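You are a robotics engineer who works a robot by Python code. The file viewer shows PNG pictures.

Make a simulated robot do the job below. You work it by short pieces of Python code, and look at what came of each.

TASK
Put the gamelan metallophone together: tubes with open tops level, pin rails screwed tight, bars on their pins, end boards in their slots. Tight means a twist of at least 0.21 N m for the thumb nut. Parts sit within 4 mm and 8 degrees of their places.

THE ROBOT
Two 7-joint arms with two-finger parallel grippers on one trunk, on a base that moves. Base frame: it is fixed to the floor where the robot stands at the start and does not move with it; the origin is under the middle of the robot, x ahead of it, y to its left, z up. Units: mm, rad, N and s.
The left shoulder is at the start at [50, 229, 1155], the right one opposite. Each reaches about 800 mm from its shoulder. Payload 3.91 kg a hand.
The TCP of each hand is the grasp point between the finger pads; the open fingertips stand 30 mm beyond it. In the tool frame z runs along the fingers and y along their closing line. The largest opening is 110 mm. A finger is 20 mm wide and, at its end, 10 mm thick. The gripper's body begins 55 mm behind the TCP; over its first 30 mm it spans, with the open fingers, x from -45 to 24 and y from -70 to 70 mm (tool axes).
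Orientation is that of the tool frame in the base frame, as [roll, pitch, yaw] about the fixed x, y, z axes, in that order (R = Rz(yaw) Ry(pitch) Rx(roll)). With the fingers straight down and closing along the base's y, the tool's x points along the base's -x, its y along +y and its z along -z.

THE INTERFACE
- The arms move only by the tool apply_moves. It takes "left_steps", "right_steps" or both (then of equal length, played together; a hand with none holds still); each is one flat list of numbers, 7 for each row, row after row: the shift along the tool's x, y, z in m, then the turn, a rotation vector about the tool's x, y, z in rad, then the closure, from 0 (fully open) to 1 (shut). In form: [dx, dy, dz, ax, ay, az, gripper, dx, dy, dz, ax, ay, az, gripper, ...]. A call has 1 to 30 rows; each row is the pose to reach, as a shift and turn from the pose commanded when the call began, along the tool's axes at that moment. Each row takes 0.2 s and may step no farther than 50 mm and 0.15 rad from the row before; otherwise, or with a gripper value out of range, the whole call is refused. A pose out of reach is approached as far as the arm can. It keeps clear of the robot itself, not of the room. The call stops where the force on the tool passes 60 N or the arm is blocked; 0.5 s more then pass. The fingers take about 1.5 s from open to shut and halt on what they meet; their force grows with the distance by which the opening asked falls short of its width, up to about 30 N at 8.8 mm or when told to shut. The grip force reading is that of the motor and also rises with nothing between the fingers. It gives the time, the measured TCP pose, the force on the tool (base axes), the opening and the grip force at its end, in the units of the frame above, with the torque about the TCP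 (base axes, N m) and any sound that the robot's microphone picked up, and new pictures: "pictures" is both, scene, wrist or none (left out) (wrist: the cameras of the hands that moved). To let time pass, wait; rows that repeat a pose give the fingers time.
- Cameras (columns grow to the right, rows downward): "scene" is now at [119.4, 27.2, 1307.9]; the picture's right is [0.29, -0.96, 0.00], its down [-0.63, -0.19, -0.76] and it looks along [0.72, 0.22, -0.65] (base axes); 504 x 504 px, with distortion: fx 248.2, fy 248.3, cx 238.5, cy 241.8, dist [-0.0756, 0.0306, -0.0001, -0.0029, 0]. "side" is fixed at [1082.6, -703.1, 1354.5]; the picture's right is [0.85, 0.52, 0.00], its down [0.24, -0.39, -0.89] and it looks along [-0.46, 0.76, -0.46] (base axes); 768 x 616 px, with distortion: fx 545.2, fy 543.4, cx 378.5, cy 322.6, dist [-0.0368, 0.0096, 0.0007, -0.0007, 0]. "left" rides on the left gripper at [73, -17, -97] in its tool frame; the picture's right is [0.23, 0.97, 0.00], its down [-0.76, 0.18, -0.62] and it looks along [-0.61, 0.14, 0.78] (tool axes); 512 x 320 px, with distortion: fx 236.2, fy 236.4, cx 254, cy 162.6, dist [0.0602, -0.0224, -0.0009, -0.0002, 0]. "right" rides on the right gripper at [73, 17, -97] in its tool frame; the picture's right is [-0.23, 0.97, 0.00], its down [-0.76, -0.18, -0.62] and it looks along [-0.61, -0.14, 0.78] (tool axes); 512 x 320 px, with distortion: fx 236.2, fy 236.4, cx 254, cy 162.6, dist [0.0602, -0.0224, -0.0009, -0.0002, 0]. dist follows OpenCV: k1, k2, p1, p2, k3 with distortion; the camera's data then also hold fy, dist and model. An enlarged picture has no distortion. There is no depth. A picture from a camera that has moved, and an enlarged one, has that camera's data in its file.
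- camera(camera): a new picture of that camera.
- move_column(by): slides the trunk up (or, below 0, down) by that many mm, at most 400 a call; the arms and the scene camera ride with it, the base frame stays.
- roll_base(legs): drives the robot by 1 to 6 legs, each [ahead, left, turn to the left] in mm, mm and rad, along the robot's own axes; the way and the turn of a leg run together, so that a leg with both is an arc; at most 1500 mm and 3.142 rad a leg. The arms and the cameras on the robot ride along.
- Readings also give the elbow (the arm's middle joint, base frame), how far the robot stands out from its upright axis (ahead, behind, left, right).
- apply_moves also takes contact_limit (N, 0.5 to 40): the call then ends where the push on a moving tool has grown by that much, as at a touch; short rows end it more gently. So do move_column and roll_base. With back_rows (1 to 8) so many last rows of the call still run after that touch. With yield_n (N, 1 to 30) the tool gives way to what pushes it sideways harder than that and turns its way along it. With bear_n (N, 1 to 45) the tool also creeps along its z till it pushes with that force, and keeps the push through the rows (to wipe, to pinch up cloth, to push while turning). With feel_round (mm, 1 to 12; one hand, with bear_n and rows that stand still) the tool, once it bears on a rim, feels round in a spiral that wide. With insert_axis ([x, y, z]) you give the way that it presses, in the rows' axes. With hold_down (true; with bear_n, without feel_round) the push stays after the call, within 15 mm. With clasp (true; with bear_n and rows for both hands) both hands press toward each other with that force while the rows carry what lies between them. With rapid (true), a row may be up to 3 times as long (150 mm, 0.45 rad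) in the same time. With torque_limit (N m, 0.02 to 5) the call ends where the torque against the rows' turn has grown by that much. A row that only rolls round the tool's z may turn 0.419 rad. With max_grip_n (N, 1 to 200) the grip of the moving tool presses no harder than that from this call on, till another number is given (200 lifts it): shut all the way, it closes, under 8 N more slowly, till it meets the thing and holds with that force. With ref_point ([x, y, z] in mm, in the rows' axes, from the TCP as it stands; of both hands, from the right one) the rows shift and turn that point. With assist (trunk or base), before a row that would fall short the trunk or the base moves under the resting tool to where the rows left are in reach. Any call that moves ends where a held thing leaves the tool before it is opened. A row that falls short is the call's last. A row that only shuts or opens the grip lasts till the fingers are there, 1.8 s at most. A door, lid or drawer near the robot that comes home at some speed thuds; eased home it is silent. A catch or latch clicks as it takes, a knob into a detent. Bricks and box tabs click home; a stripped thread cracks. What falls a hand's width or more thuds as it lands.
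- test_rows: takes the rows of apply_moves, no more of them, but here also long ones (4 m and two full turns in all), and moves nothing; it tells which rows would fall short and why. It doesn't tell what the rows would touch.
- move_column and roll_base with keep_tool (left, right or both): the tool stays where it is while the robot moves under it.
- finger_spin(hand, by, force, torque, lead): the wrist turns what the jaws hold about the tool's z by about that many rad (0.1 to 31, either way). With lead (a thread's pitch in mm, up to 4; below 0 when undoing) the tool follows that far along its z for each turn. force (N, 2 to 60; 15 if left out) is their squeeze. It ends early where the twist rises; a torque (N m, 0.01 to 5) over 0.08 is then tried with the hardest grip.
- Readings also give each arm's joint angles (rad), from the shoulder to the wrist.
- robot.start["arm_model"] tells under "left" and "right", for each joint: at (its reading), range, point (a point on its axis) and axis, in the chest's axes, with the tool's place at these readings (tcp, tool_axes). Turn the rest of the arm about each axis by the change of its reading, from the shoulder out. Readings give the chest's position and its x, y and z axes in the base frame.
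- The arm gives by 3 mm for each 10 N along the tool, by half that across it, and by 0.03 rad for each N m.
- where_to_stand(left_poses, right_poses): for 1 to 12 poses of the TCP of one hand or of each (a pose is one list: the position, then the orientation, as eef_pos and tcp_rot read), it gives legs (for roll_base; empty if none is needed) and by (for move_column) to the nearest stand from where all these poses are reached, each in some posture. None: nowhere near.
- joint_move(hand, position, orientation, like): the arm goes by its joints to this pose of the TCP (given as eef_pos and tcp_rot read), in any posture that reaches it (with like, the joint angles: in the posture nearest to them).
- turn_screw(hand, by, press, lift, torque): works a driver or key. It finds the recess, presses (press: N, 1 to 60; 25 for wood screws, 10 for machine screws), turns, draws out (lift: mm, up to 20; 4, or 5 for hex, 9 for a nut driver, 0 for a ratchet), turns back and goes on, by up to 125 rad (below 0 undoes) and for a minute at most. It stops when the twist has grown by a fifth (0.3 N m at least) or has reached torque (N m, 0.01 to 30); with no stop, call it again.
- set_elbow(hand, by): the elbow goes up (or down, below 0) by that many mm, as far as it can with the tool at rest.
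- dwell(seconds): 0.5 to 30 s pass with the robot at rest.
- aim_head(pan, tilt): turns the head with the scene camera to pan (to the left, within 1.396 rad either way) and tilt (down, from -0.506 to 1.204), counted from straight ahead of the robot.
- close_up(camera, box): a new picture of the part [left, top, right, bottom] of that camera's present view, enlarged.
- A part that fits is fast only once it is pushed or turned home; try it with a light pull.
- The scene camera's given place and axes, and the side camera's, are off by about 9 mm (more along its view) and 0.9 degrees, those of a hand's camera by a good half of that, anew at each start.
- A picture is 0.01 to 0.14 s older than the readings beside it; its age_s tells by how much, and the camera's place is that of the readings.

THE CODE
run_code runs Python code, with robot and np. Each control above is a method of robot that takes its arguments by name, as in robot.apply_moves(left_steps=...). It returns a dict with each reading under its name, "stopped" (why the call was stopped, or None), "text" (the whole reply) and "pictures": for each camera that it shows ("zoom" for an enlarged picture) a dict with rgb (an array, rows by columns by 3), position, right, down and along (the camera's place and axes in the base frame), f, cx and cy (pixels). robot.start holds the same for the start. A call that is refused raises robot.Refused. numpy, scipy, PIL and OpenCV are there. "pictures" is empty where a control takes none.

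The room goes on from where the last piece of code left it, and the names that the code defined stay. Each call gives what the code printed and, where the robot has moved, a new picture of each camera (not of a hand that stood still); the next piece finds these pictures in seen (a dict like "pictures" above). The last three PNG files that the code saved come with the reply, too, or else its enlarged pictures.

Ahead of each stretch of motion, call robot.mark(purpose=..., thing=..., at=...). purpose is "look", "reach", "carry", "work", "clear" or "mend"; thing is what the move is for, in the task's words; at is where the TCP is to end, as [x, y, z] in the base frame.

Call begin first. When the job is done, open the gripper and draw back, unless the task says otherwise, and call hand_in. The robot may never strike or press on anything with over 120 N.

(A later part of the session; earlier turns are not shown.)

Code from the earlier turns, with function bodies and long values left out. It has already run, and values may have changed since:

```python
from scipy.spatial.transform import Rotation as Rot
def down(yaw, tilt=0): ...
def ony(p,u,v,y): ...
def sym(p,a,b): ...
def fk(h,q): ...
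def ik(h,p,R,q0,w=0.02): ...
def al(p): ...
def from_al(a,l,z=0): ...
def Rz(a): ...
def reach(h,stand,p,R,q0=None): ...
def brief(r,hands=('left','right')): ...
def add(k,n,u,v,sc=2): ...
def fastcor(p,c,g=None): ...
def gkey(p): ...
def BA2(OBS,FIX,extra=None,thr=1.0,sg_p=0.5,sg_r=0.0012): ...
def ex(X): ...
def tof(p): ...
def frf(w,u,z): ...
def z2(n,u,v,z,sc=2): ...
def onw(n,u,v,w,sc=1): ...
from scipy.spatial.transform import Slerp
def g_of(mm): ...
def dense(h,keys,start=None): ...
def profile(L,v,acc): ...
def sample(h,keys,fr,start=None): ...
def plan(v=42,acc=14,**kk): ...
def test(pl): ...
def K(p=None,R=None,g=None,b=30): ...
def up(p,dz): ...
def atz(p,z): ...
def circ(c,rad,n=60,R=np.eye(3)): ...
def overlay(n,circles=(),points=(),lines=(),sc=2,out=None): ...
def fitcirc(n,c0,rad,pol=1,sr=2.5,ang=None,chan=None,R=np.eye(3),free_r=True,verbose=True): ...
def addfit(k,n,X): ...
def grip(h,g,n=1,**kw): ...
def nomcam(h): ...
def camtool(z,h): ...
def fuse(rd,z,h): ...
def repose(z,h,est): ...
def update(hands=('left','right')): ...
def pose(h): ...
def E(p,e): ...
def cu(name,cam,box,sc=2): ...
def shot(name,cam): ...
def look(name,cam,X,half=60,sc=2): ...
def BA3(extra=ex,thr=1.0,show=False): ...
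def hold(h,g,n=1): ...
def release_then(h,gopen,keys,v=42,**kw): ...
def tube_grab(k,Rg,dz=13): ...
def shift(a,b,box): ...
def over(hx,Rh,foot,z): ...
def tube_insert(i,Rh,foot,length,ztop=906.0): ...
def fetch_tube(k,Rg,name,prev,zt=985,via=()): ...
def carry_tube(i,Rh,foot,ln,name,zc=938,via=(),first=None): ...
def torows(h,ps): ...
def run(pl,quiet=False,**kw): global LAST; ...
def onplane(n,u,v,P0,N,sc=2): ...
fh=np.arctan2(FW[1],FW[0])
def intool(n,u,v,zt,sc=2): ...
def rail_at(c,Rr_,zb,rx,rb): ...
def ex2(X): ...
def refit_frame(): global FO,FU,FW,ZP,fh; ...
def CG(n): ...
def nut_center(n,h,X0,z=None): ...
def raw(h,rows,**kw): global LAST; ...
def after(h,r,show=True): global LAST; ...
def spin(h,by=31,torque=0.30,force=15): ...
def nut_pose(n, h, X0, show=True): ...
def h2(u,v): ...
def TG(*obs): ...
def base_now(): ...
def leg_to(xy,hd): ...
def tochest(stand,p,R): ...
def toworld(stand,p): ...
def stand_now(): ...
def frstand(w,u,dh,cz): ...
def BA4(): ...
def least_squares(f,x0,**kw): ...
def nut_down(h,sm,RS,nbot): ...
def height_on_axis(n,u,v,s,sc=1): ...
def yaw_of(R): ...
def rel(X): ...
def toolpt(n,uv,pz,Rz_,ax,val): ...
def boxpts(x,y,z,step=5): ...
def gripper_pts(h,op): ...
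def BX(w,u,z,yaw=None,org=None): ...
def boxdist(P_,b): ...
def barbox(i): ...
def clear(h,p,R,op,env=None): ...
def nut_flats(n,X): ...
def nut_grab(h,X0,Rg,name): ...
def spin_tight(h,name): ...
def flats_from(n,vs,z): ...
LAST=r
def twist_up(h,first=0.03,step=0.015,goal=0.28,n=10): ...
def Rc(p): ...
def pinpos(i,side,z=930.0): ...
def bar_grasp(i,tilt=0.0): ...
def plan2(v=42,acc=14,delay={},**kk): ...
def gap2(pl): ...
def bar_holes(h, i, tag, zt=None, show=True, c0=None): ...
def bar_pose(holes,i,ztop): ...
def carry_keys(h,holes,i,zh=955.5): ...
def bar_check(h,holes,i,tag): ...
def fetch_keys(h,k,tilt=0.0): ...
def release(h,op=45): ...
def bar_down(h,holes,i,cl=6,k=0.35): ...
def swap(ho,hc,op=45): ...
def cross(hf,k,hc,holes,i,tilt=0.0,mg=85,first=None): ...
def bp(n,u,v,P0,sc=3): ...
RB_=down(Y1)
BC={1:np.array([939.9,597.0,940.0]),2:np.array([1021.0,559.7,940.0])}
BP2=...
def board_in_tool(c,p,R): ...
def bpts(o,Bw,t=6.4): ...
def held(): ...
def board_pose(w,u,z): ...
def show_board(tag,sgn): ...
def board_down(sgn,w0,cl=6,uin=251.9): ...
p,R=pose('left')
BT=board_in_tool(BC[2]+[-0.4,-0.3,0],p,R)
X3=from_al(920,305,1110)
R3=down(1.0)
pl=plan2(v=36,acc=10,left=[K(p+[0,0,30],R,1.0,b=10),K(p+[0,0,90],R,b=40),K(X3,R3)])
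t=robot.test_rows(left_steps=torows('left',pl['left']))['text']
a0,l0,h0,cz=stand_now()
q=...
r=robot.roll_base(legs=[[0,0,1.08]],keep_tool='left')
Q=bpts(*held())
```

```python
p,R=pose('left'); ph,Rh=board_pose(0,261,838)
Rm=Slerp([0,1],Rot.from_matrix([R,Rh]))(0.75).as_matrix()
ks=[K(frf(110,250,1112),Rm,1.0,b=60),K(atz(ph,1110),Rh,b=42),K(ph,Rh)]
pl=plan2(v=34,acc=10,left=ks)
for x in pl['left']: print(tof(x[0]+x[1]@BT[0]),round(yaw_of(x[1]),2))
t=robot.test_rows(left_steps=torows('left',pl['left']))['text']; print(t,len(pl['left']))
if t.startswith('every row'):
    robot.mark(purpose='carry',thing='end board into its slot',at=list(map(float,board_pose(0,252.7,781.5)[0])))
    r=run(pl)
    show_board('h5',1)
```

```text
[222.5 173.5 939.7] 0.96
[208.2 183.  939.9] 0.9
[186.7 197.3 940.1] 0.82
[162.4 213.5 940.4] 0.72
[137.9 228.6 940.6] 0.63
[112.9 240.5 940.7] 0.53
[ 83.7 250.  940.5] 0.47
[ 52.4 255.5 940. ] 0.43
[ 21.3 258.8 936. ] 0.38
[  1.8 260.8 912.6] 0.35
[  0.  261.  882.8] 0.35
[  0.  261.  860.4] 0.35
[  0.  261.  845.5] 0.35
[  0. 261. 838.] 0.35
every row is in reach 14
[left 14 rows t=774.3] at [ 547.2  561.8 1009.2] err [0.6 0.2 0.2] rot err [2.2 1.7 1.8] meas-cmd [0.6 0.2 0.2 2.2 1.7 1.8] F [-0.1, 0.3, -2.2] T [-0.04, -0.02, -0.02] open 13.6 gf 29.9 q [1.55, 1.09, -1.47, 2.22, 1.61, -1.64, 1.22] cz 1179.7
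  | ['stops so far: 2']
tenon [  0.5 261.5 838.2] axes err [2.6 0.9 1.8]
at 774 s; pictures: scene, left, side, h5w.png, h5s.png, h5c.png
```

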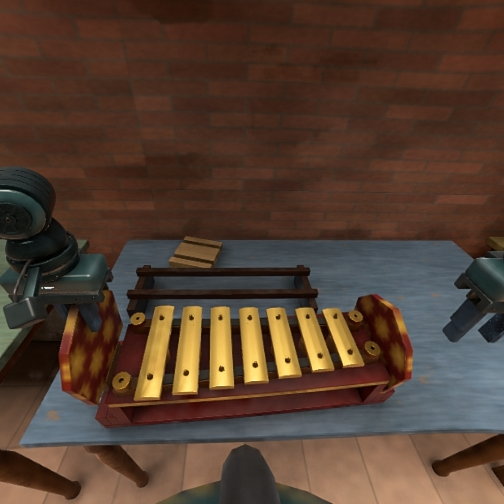

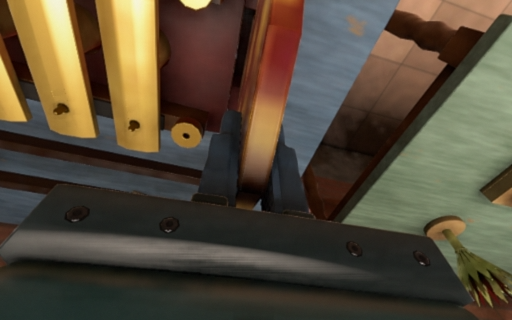

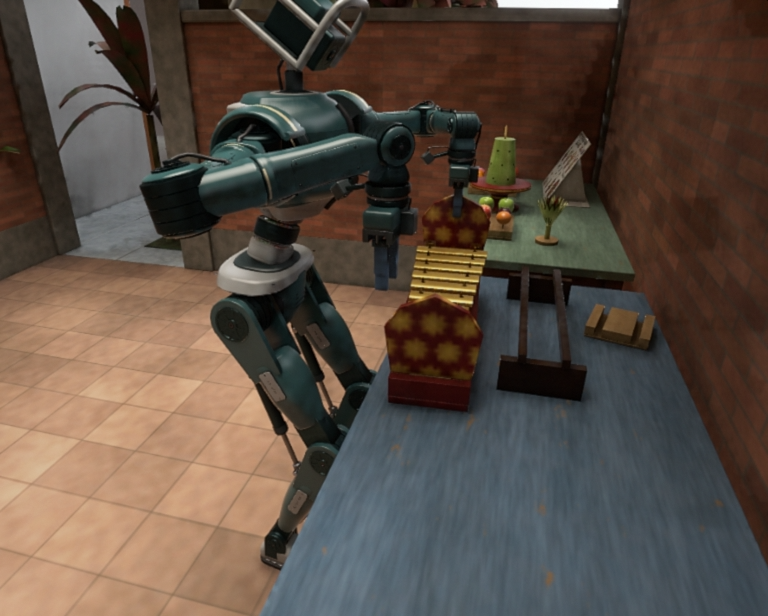

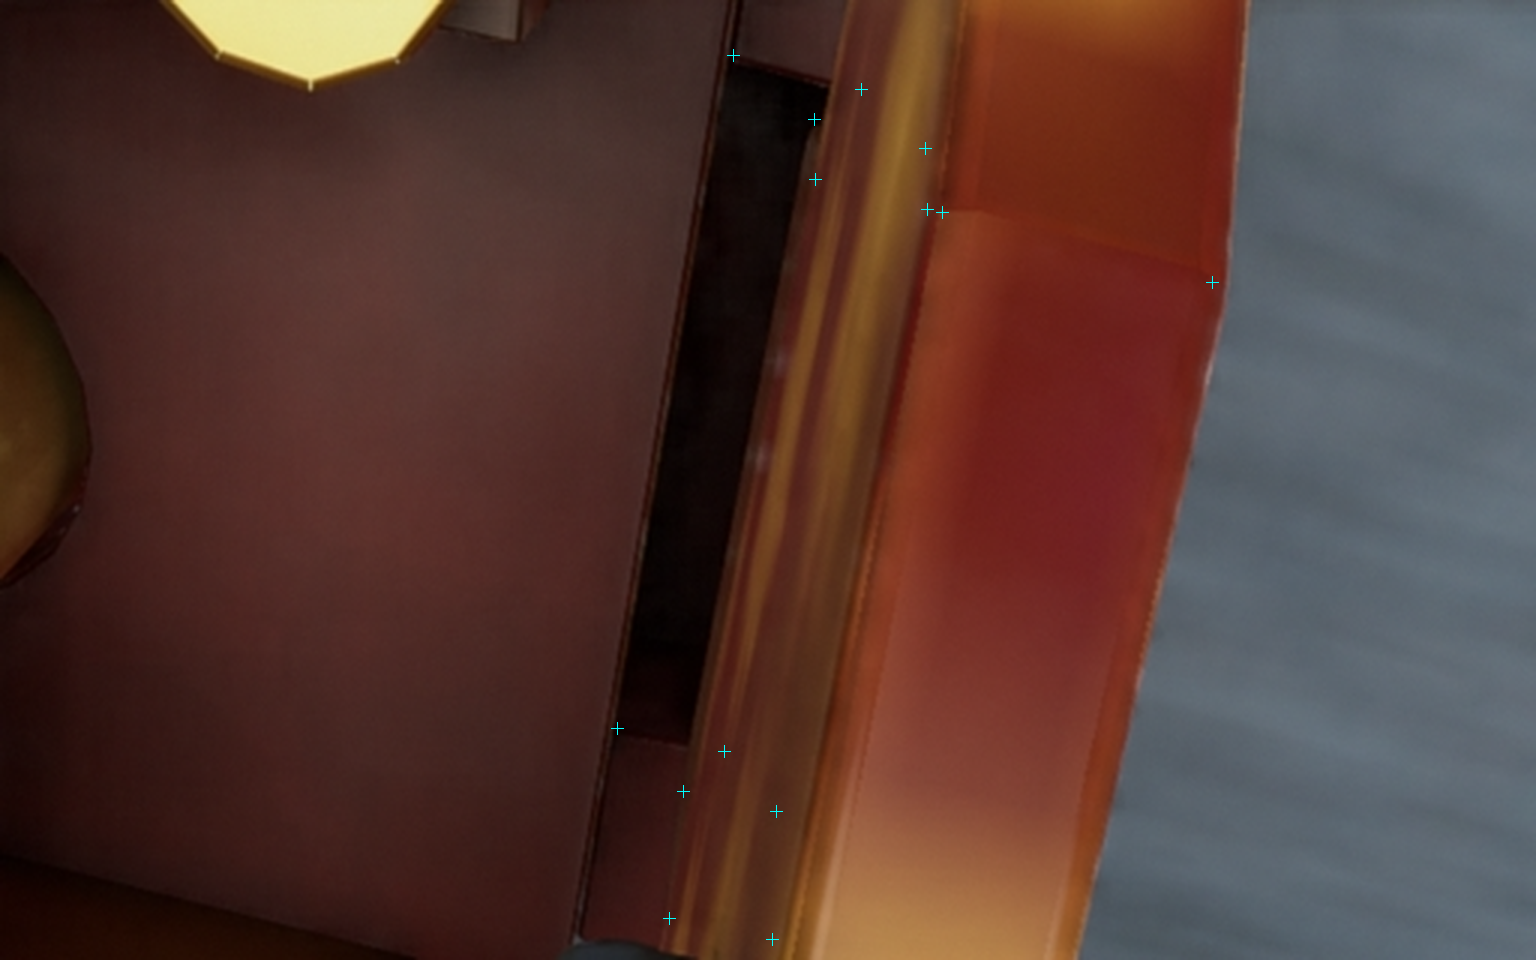

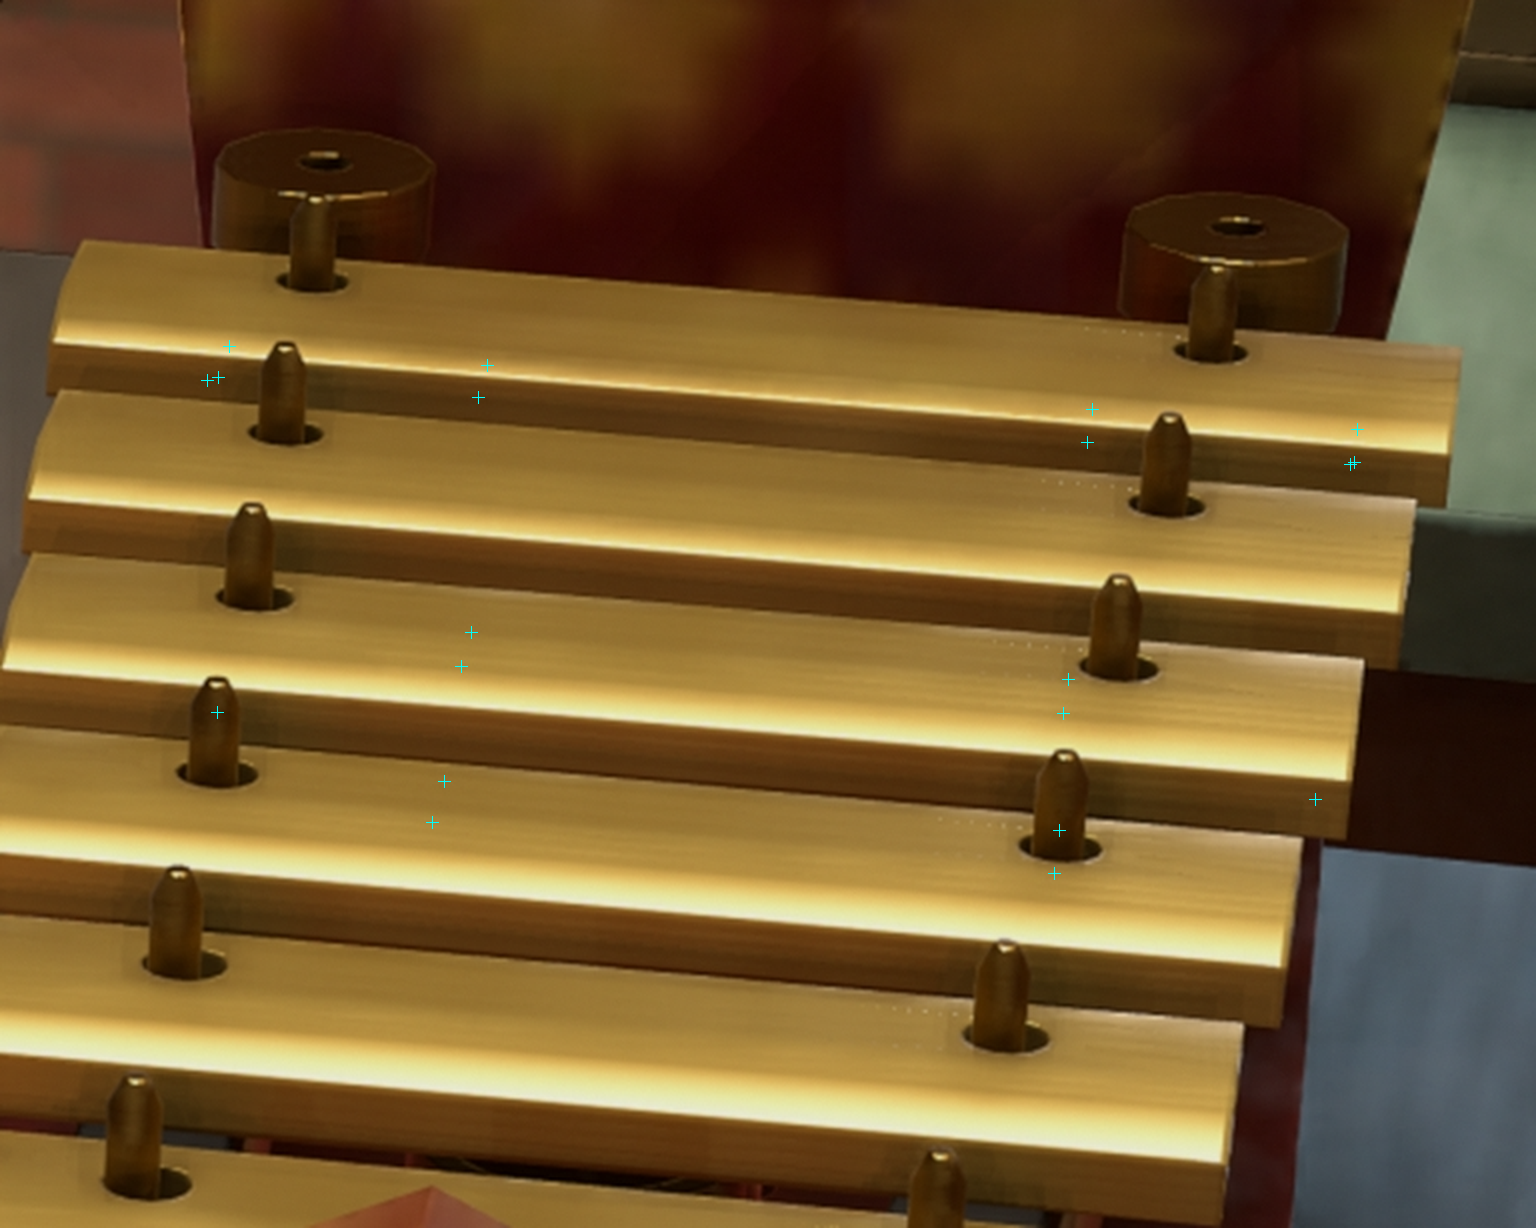

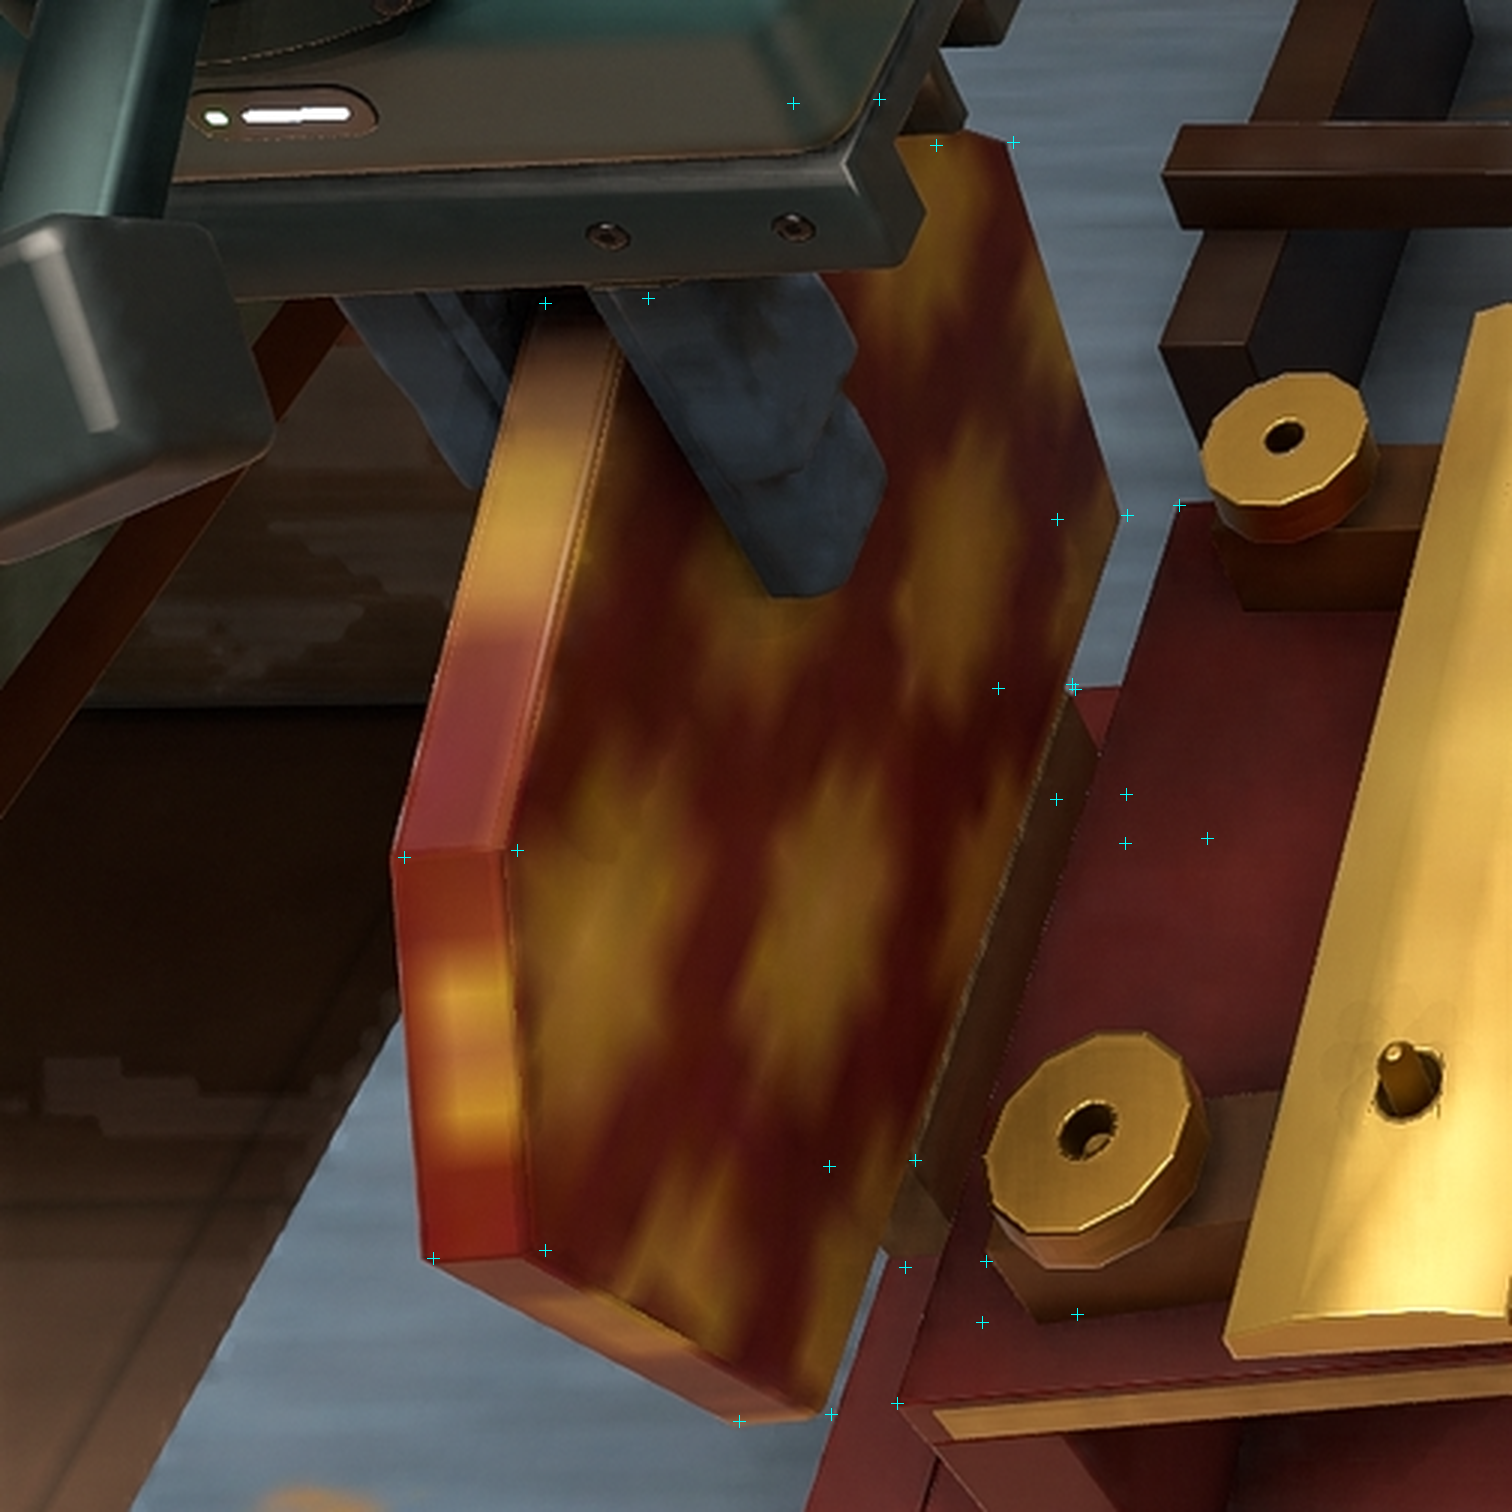

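```python
zt=board_down(1,0.3,uin=251.8)
show_board('h6',1)
```

```text
[left 20 rows t=778.8] at [549.2 553.3 952.3] err [-0.6 -0.3  3.8] rot err [-5.6 -1.3  1.6] meas-cmd [-0.1 -0.2 -0.  -4.  -0.1  2.9] F [0.1, 0.5, -2.4] T [0.01, -0.02, -0.01] open 13.6 gf 30.0 q [1.41, 1.07, -1.54, 2.21, 1.44, -1.52, 1.24] cz 1186.0
  | ['stops so far: 2', "stopped in row 20 (left hand): the force on the tool changed by as much as was asked; the commanded pose now lies on the row's line, as far along as the tool got"]
tenon [ -0.5 251.4 781.3] axes err [-5.7  0.7  1.6]
at 779 s; pictures: scene, left, side, h6w.png, h6s.png, h6c.png
```

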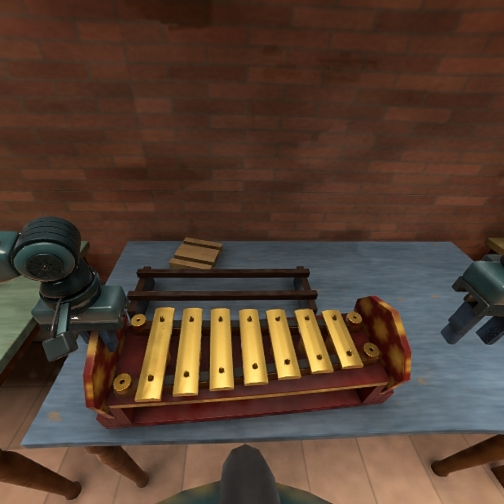

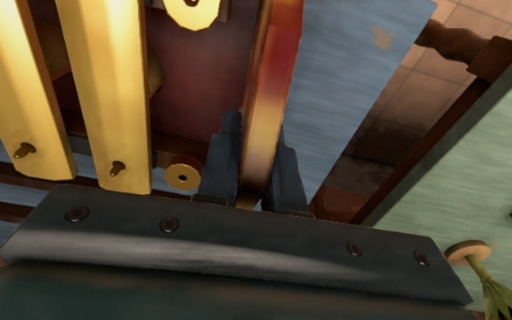

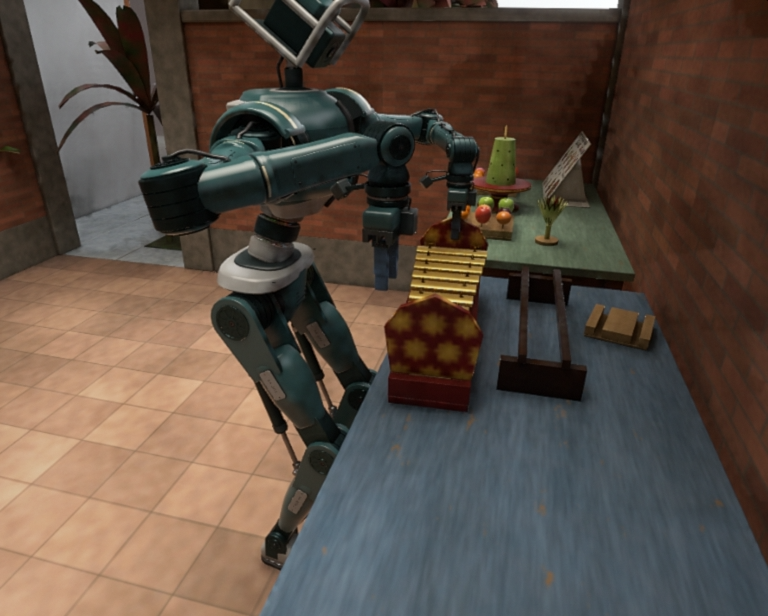

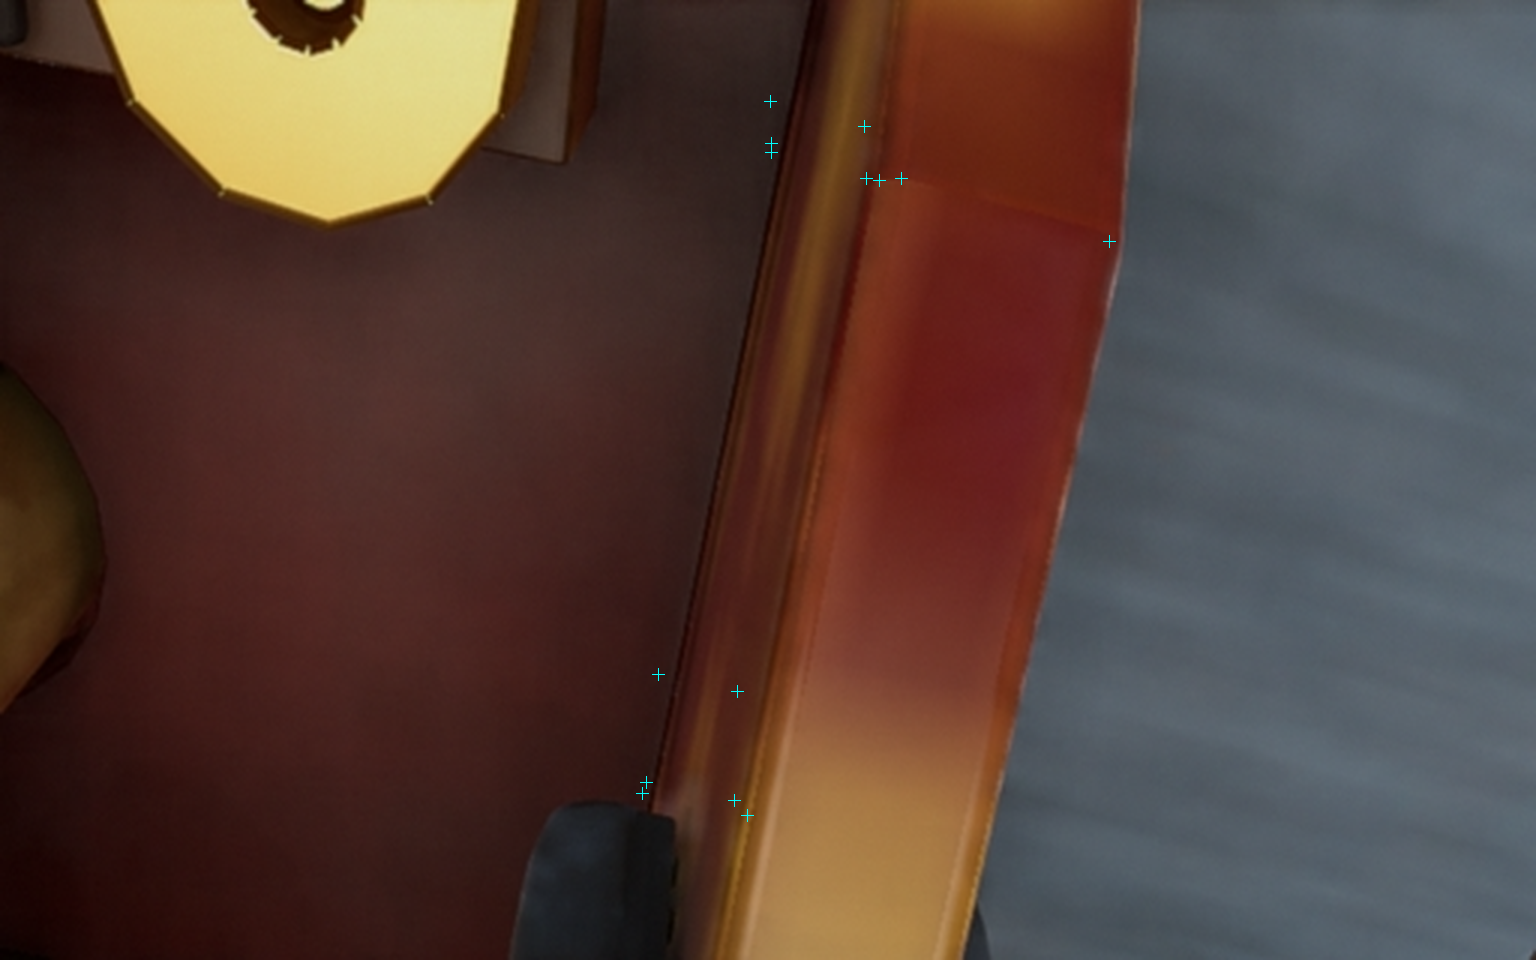

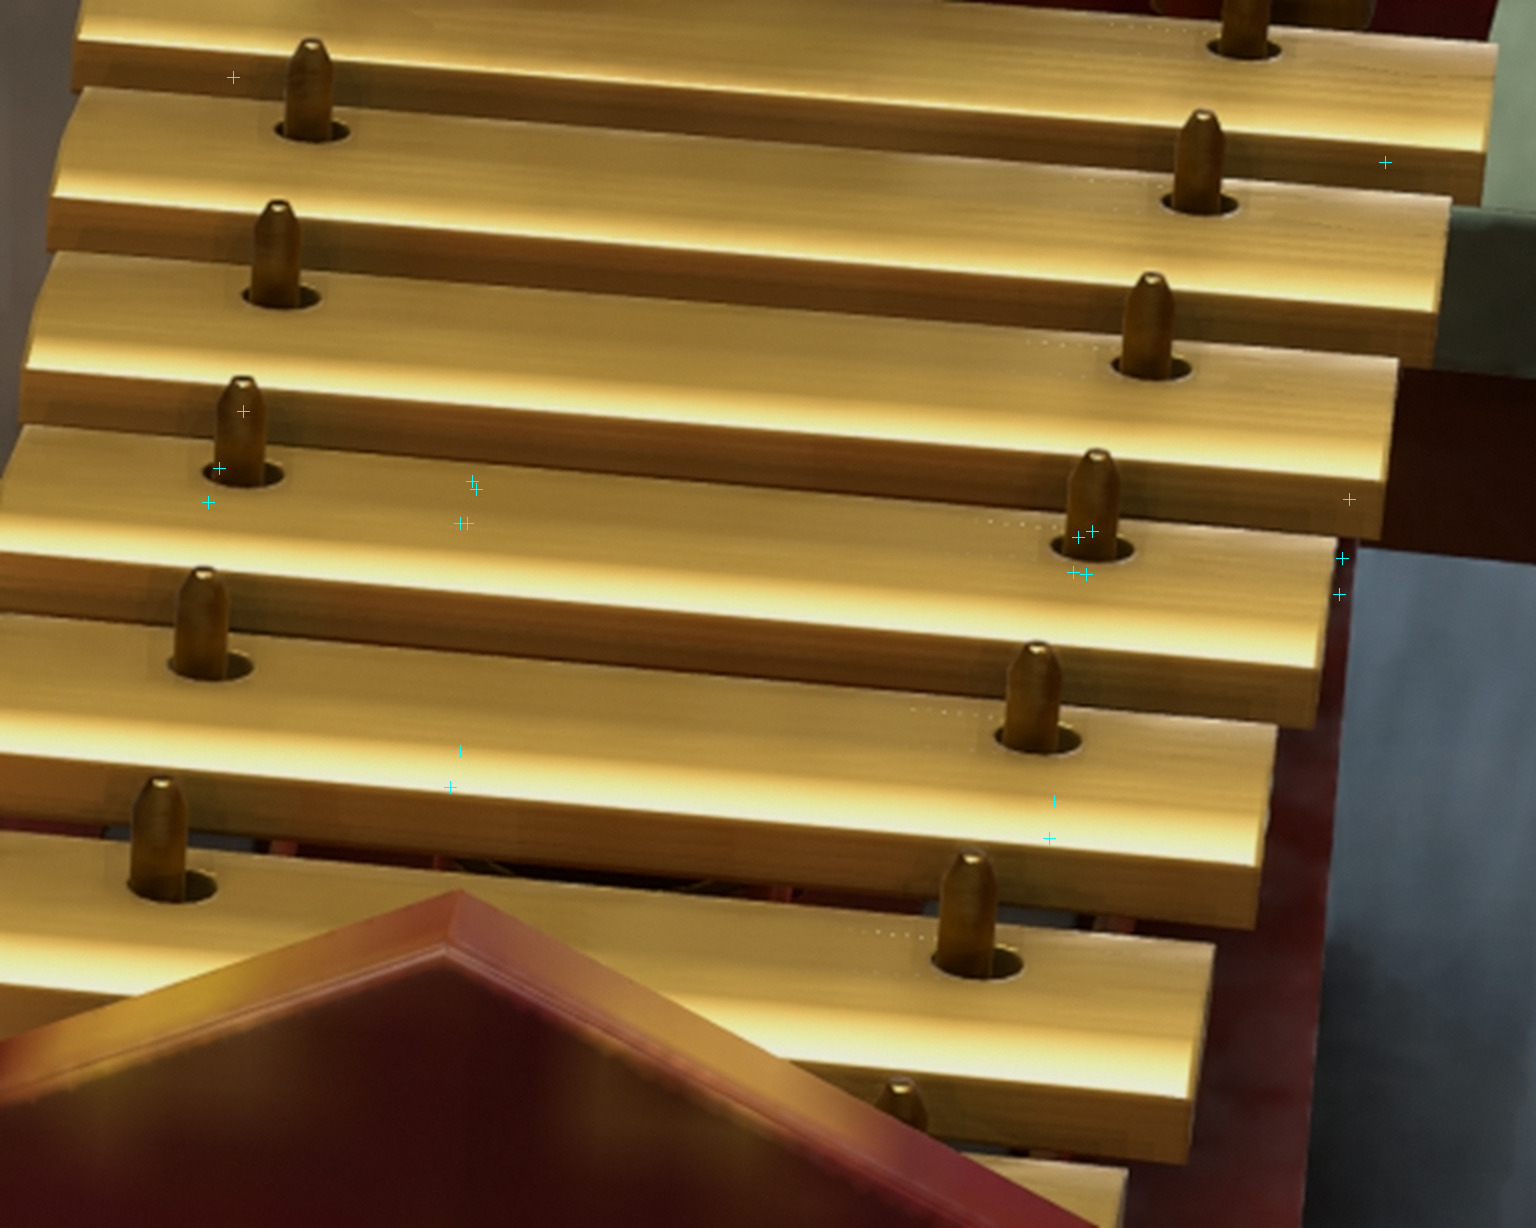

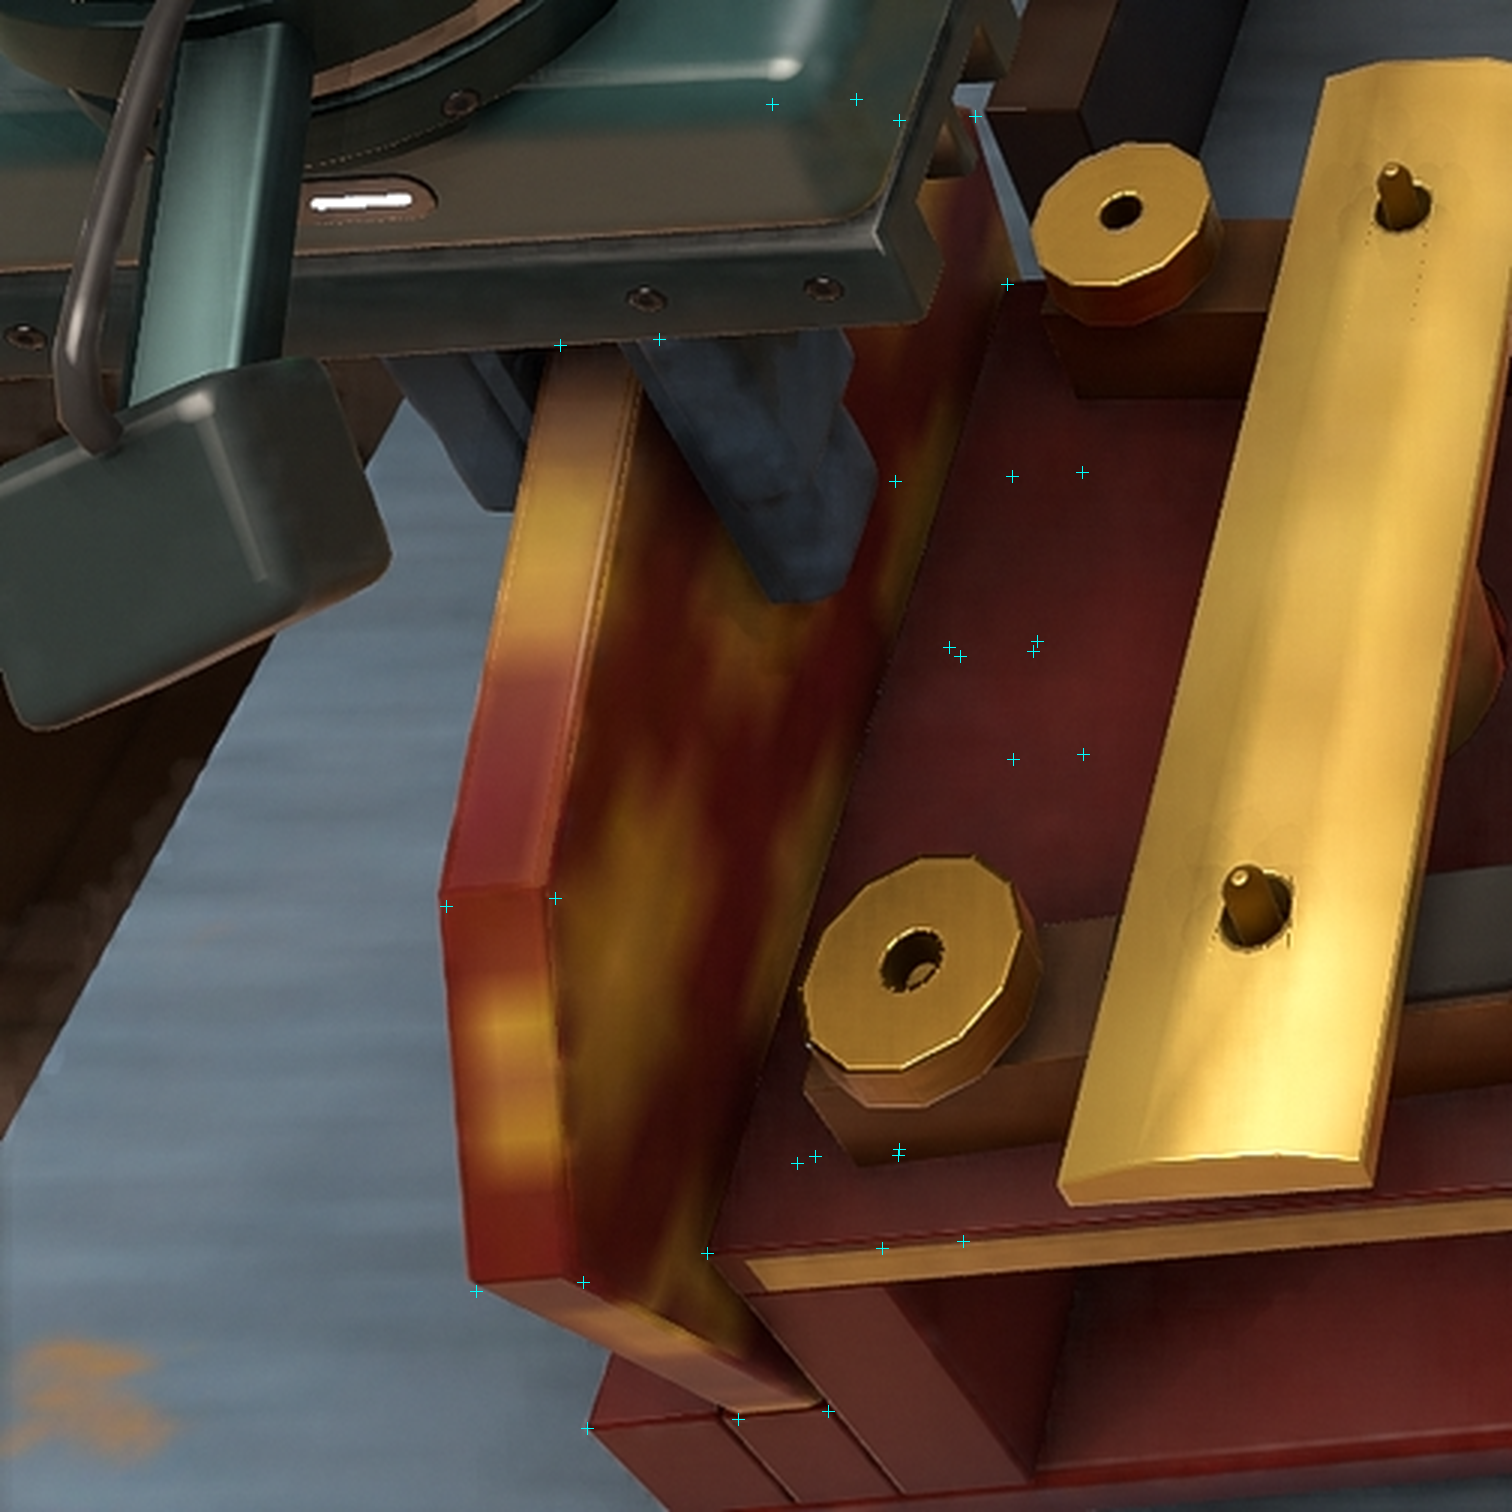

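```python
p,R=pose('left'); pe=frf(-40,335,1095)
robot.mark(purpose='clear',thing='end board',at=list(map(float,pe)))
r=run({'left':[(p,R,g_of(30))]})
p,R=pose('left'); q,Q_=pose('right')
pl=plan2(v=32,acc=11,left=[K(atz(p,1050),R,g_of(42),b=28),K(pe,R,0.0)],right=[K(frf(-78,-335,1095),Q_,0.0)])
pl={h:v+[v[-1]]*2 for h,v in pl.items()}
t=robot.test_rows(**{h+'_steps':torows(h,ps) for h,ps in pl.items()})['text']; print(t,len(pl['left']))
if t.startswith('every row'):
    r=run(pl)
    look('f1','scene',np.array([frf(w,u,z) for w in(-90,90) for u in(-280,280) for z in(770,980)]),half=20,sc=3)
    look('f2','side',np.array([frf(w,u,z) for w in(-90,90) for u in(-280,280) for z in(770,980)]),half=20,sc=2)
    look('f3','left',np.array([frf(w,u,z) for w in(-60,90) for u in(245,280) for z in(820,980)]),half=40,sc=3);
```

```text
[left 1 rows t=779.3] at [549.3 553.3 952.3] err [ 0.1 -0.   0. ] rot err [-0.1 -0.1  0.1] meas-cmd [ 0.  -0.1  0.  -3.1 -0.1  2.3] F [-0.4, 0.2, 0.7] T [0.05, 0.01, 0.01] open 29.6 gf 0.1 q [1.41, 1.07, -1.54, 2.21, 1.44, -1.52, 1.23] cz 1186.1
  | ['stops so far: 2']
every row is in reach 11
[left 11 rows t=781.6] at [ 481.3  616.6 1096. ] err [-0.8  0.2  1. ] rot err [-0.8 -5.  -1. ] meas-cmd [-0.8  0.1  1.  -2.1 -5.1 -0. ] F [0.2, -0.3, -1.2] T [0.0, -0.01, 0.03] open 110.1 gf 0.0 q [1.66, 1.38, -1.26, 2.3, 1.86, -1.84, 1.05] cz 1186.1
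[right 11 rows t=781.6] at [ 674.8  -26.4 1094.7] err [-1.3 -0.5 -0.3] rot err [1.4 0.1 0.4] meas-cmd [-1.4 -0.6 -0.2  1.5 -0.   0.4] F [0.0, 0.1, 0.4] T [-0.01, 0.01, 0.0] open 109.7 gf 0.1 q [1.58, 1.49, -1.23, 2.15, -1.37, 1.87, -2.45] cz 1186.1
  | ['stops so far: 2']
at 782 s; pictures: scene, right, left, side, f1.png, f2.png, f3.png
```

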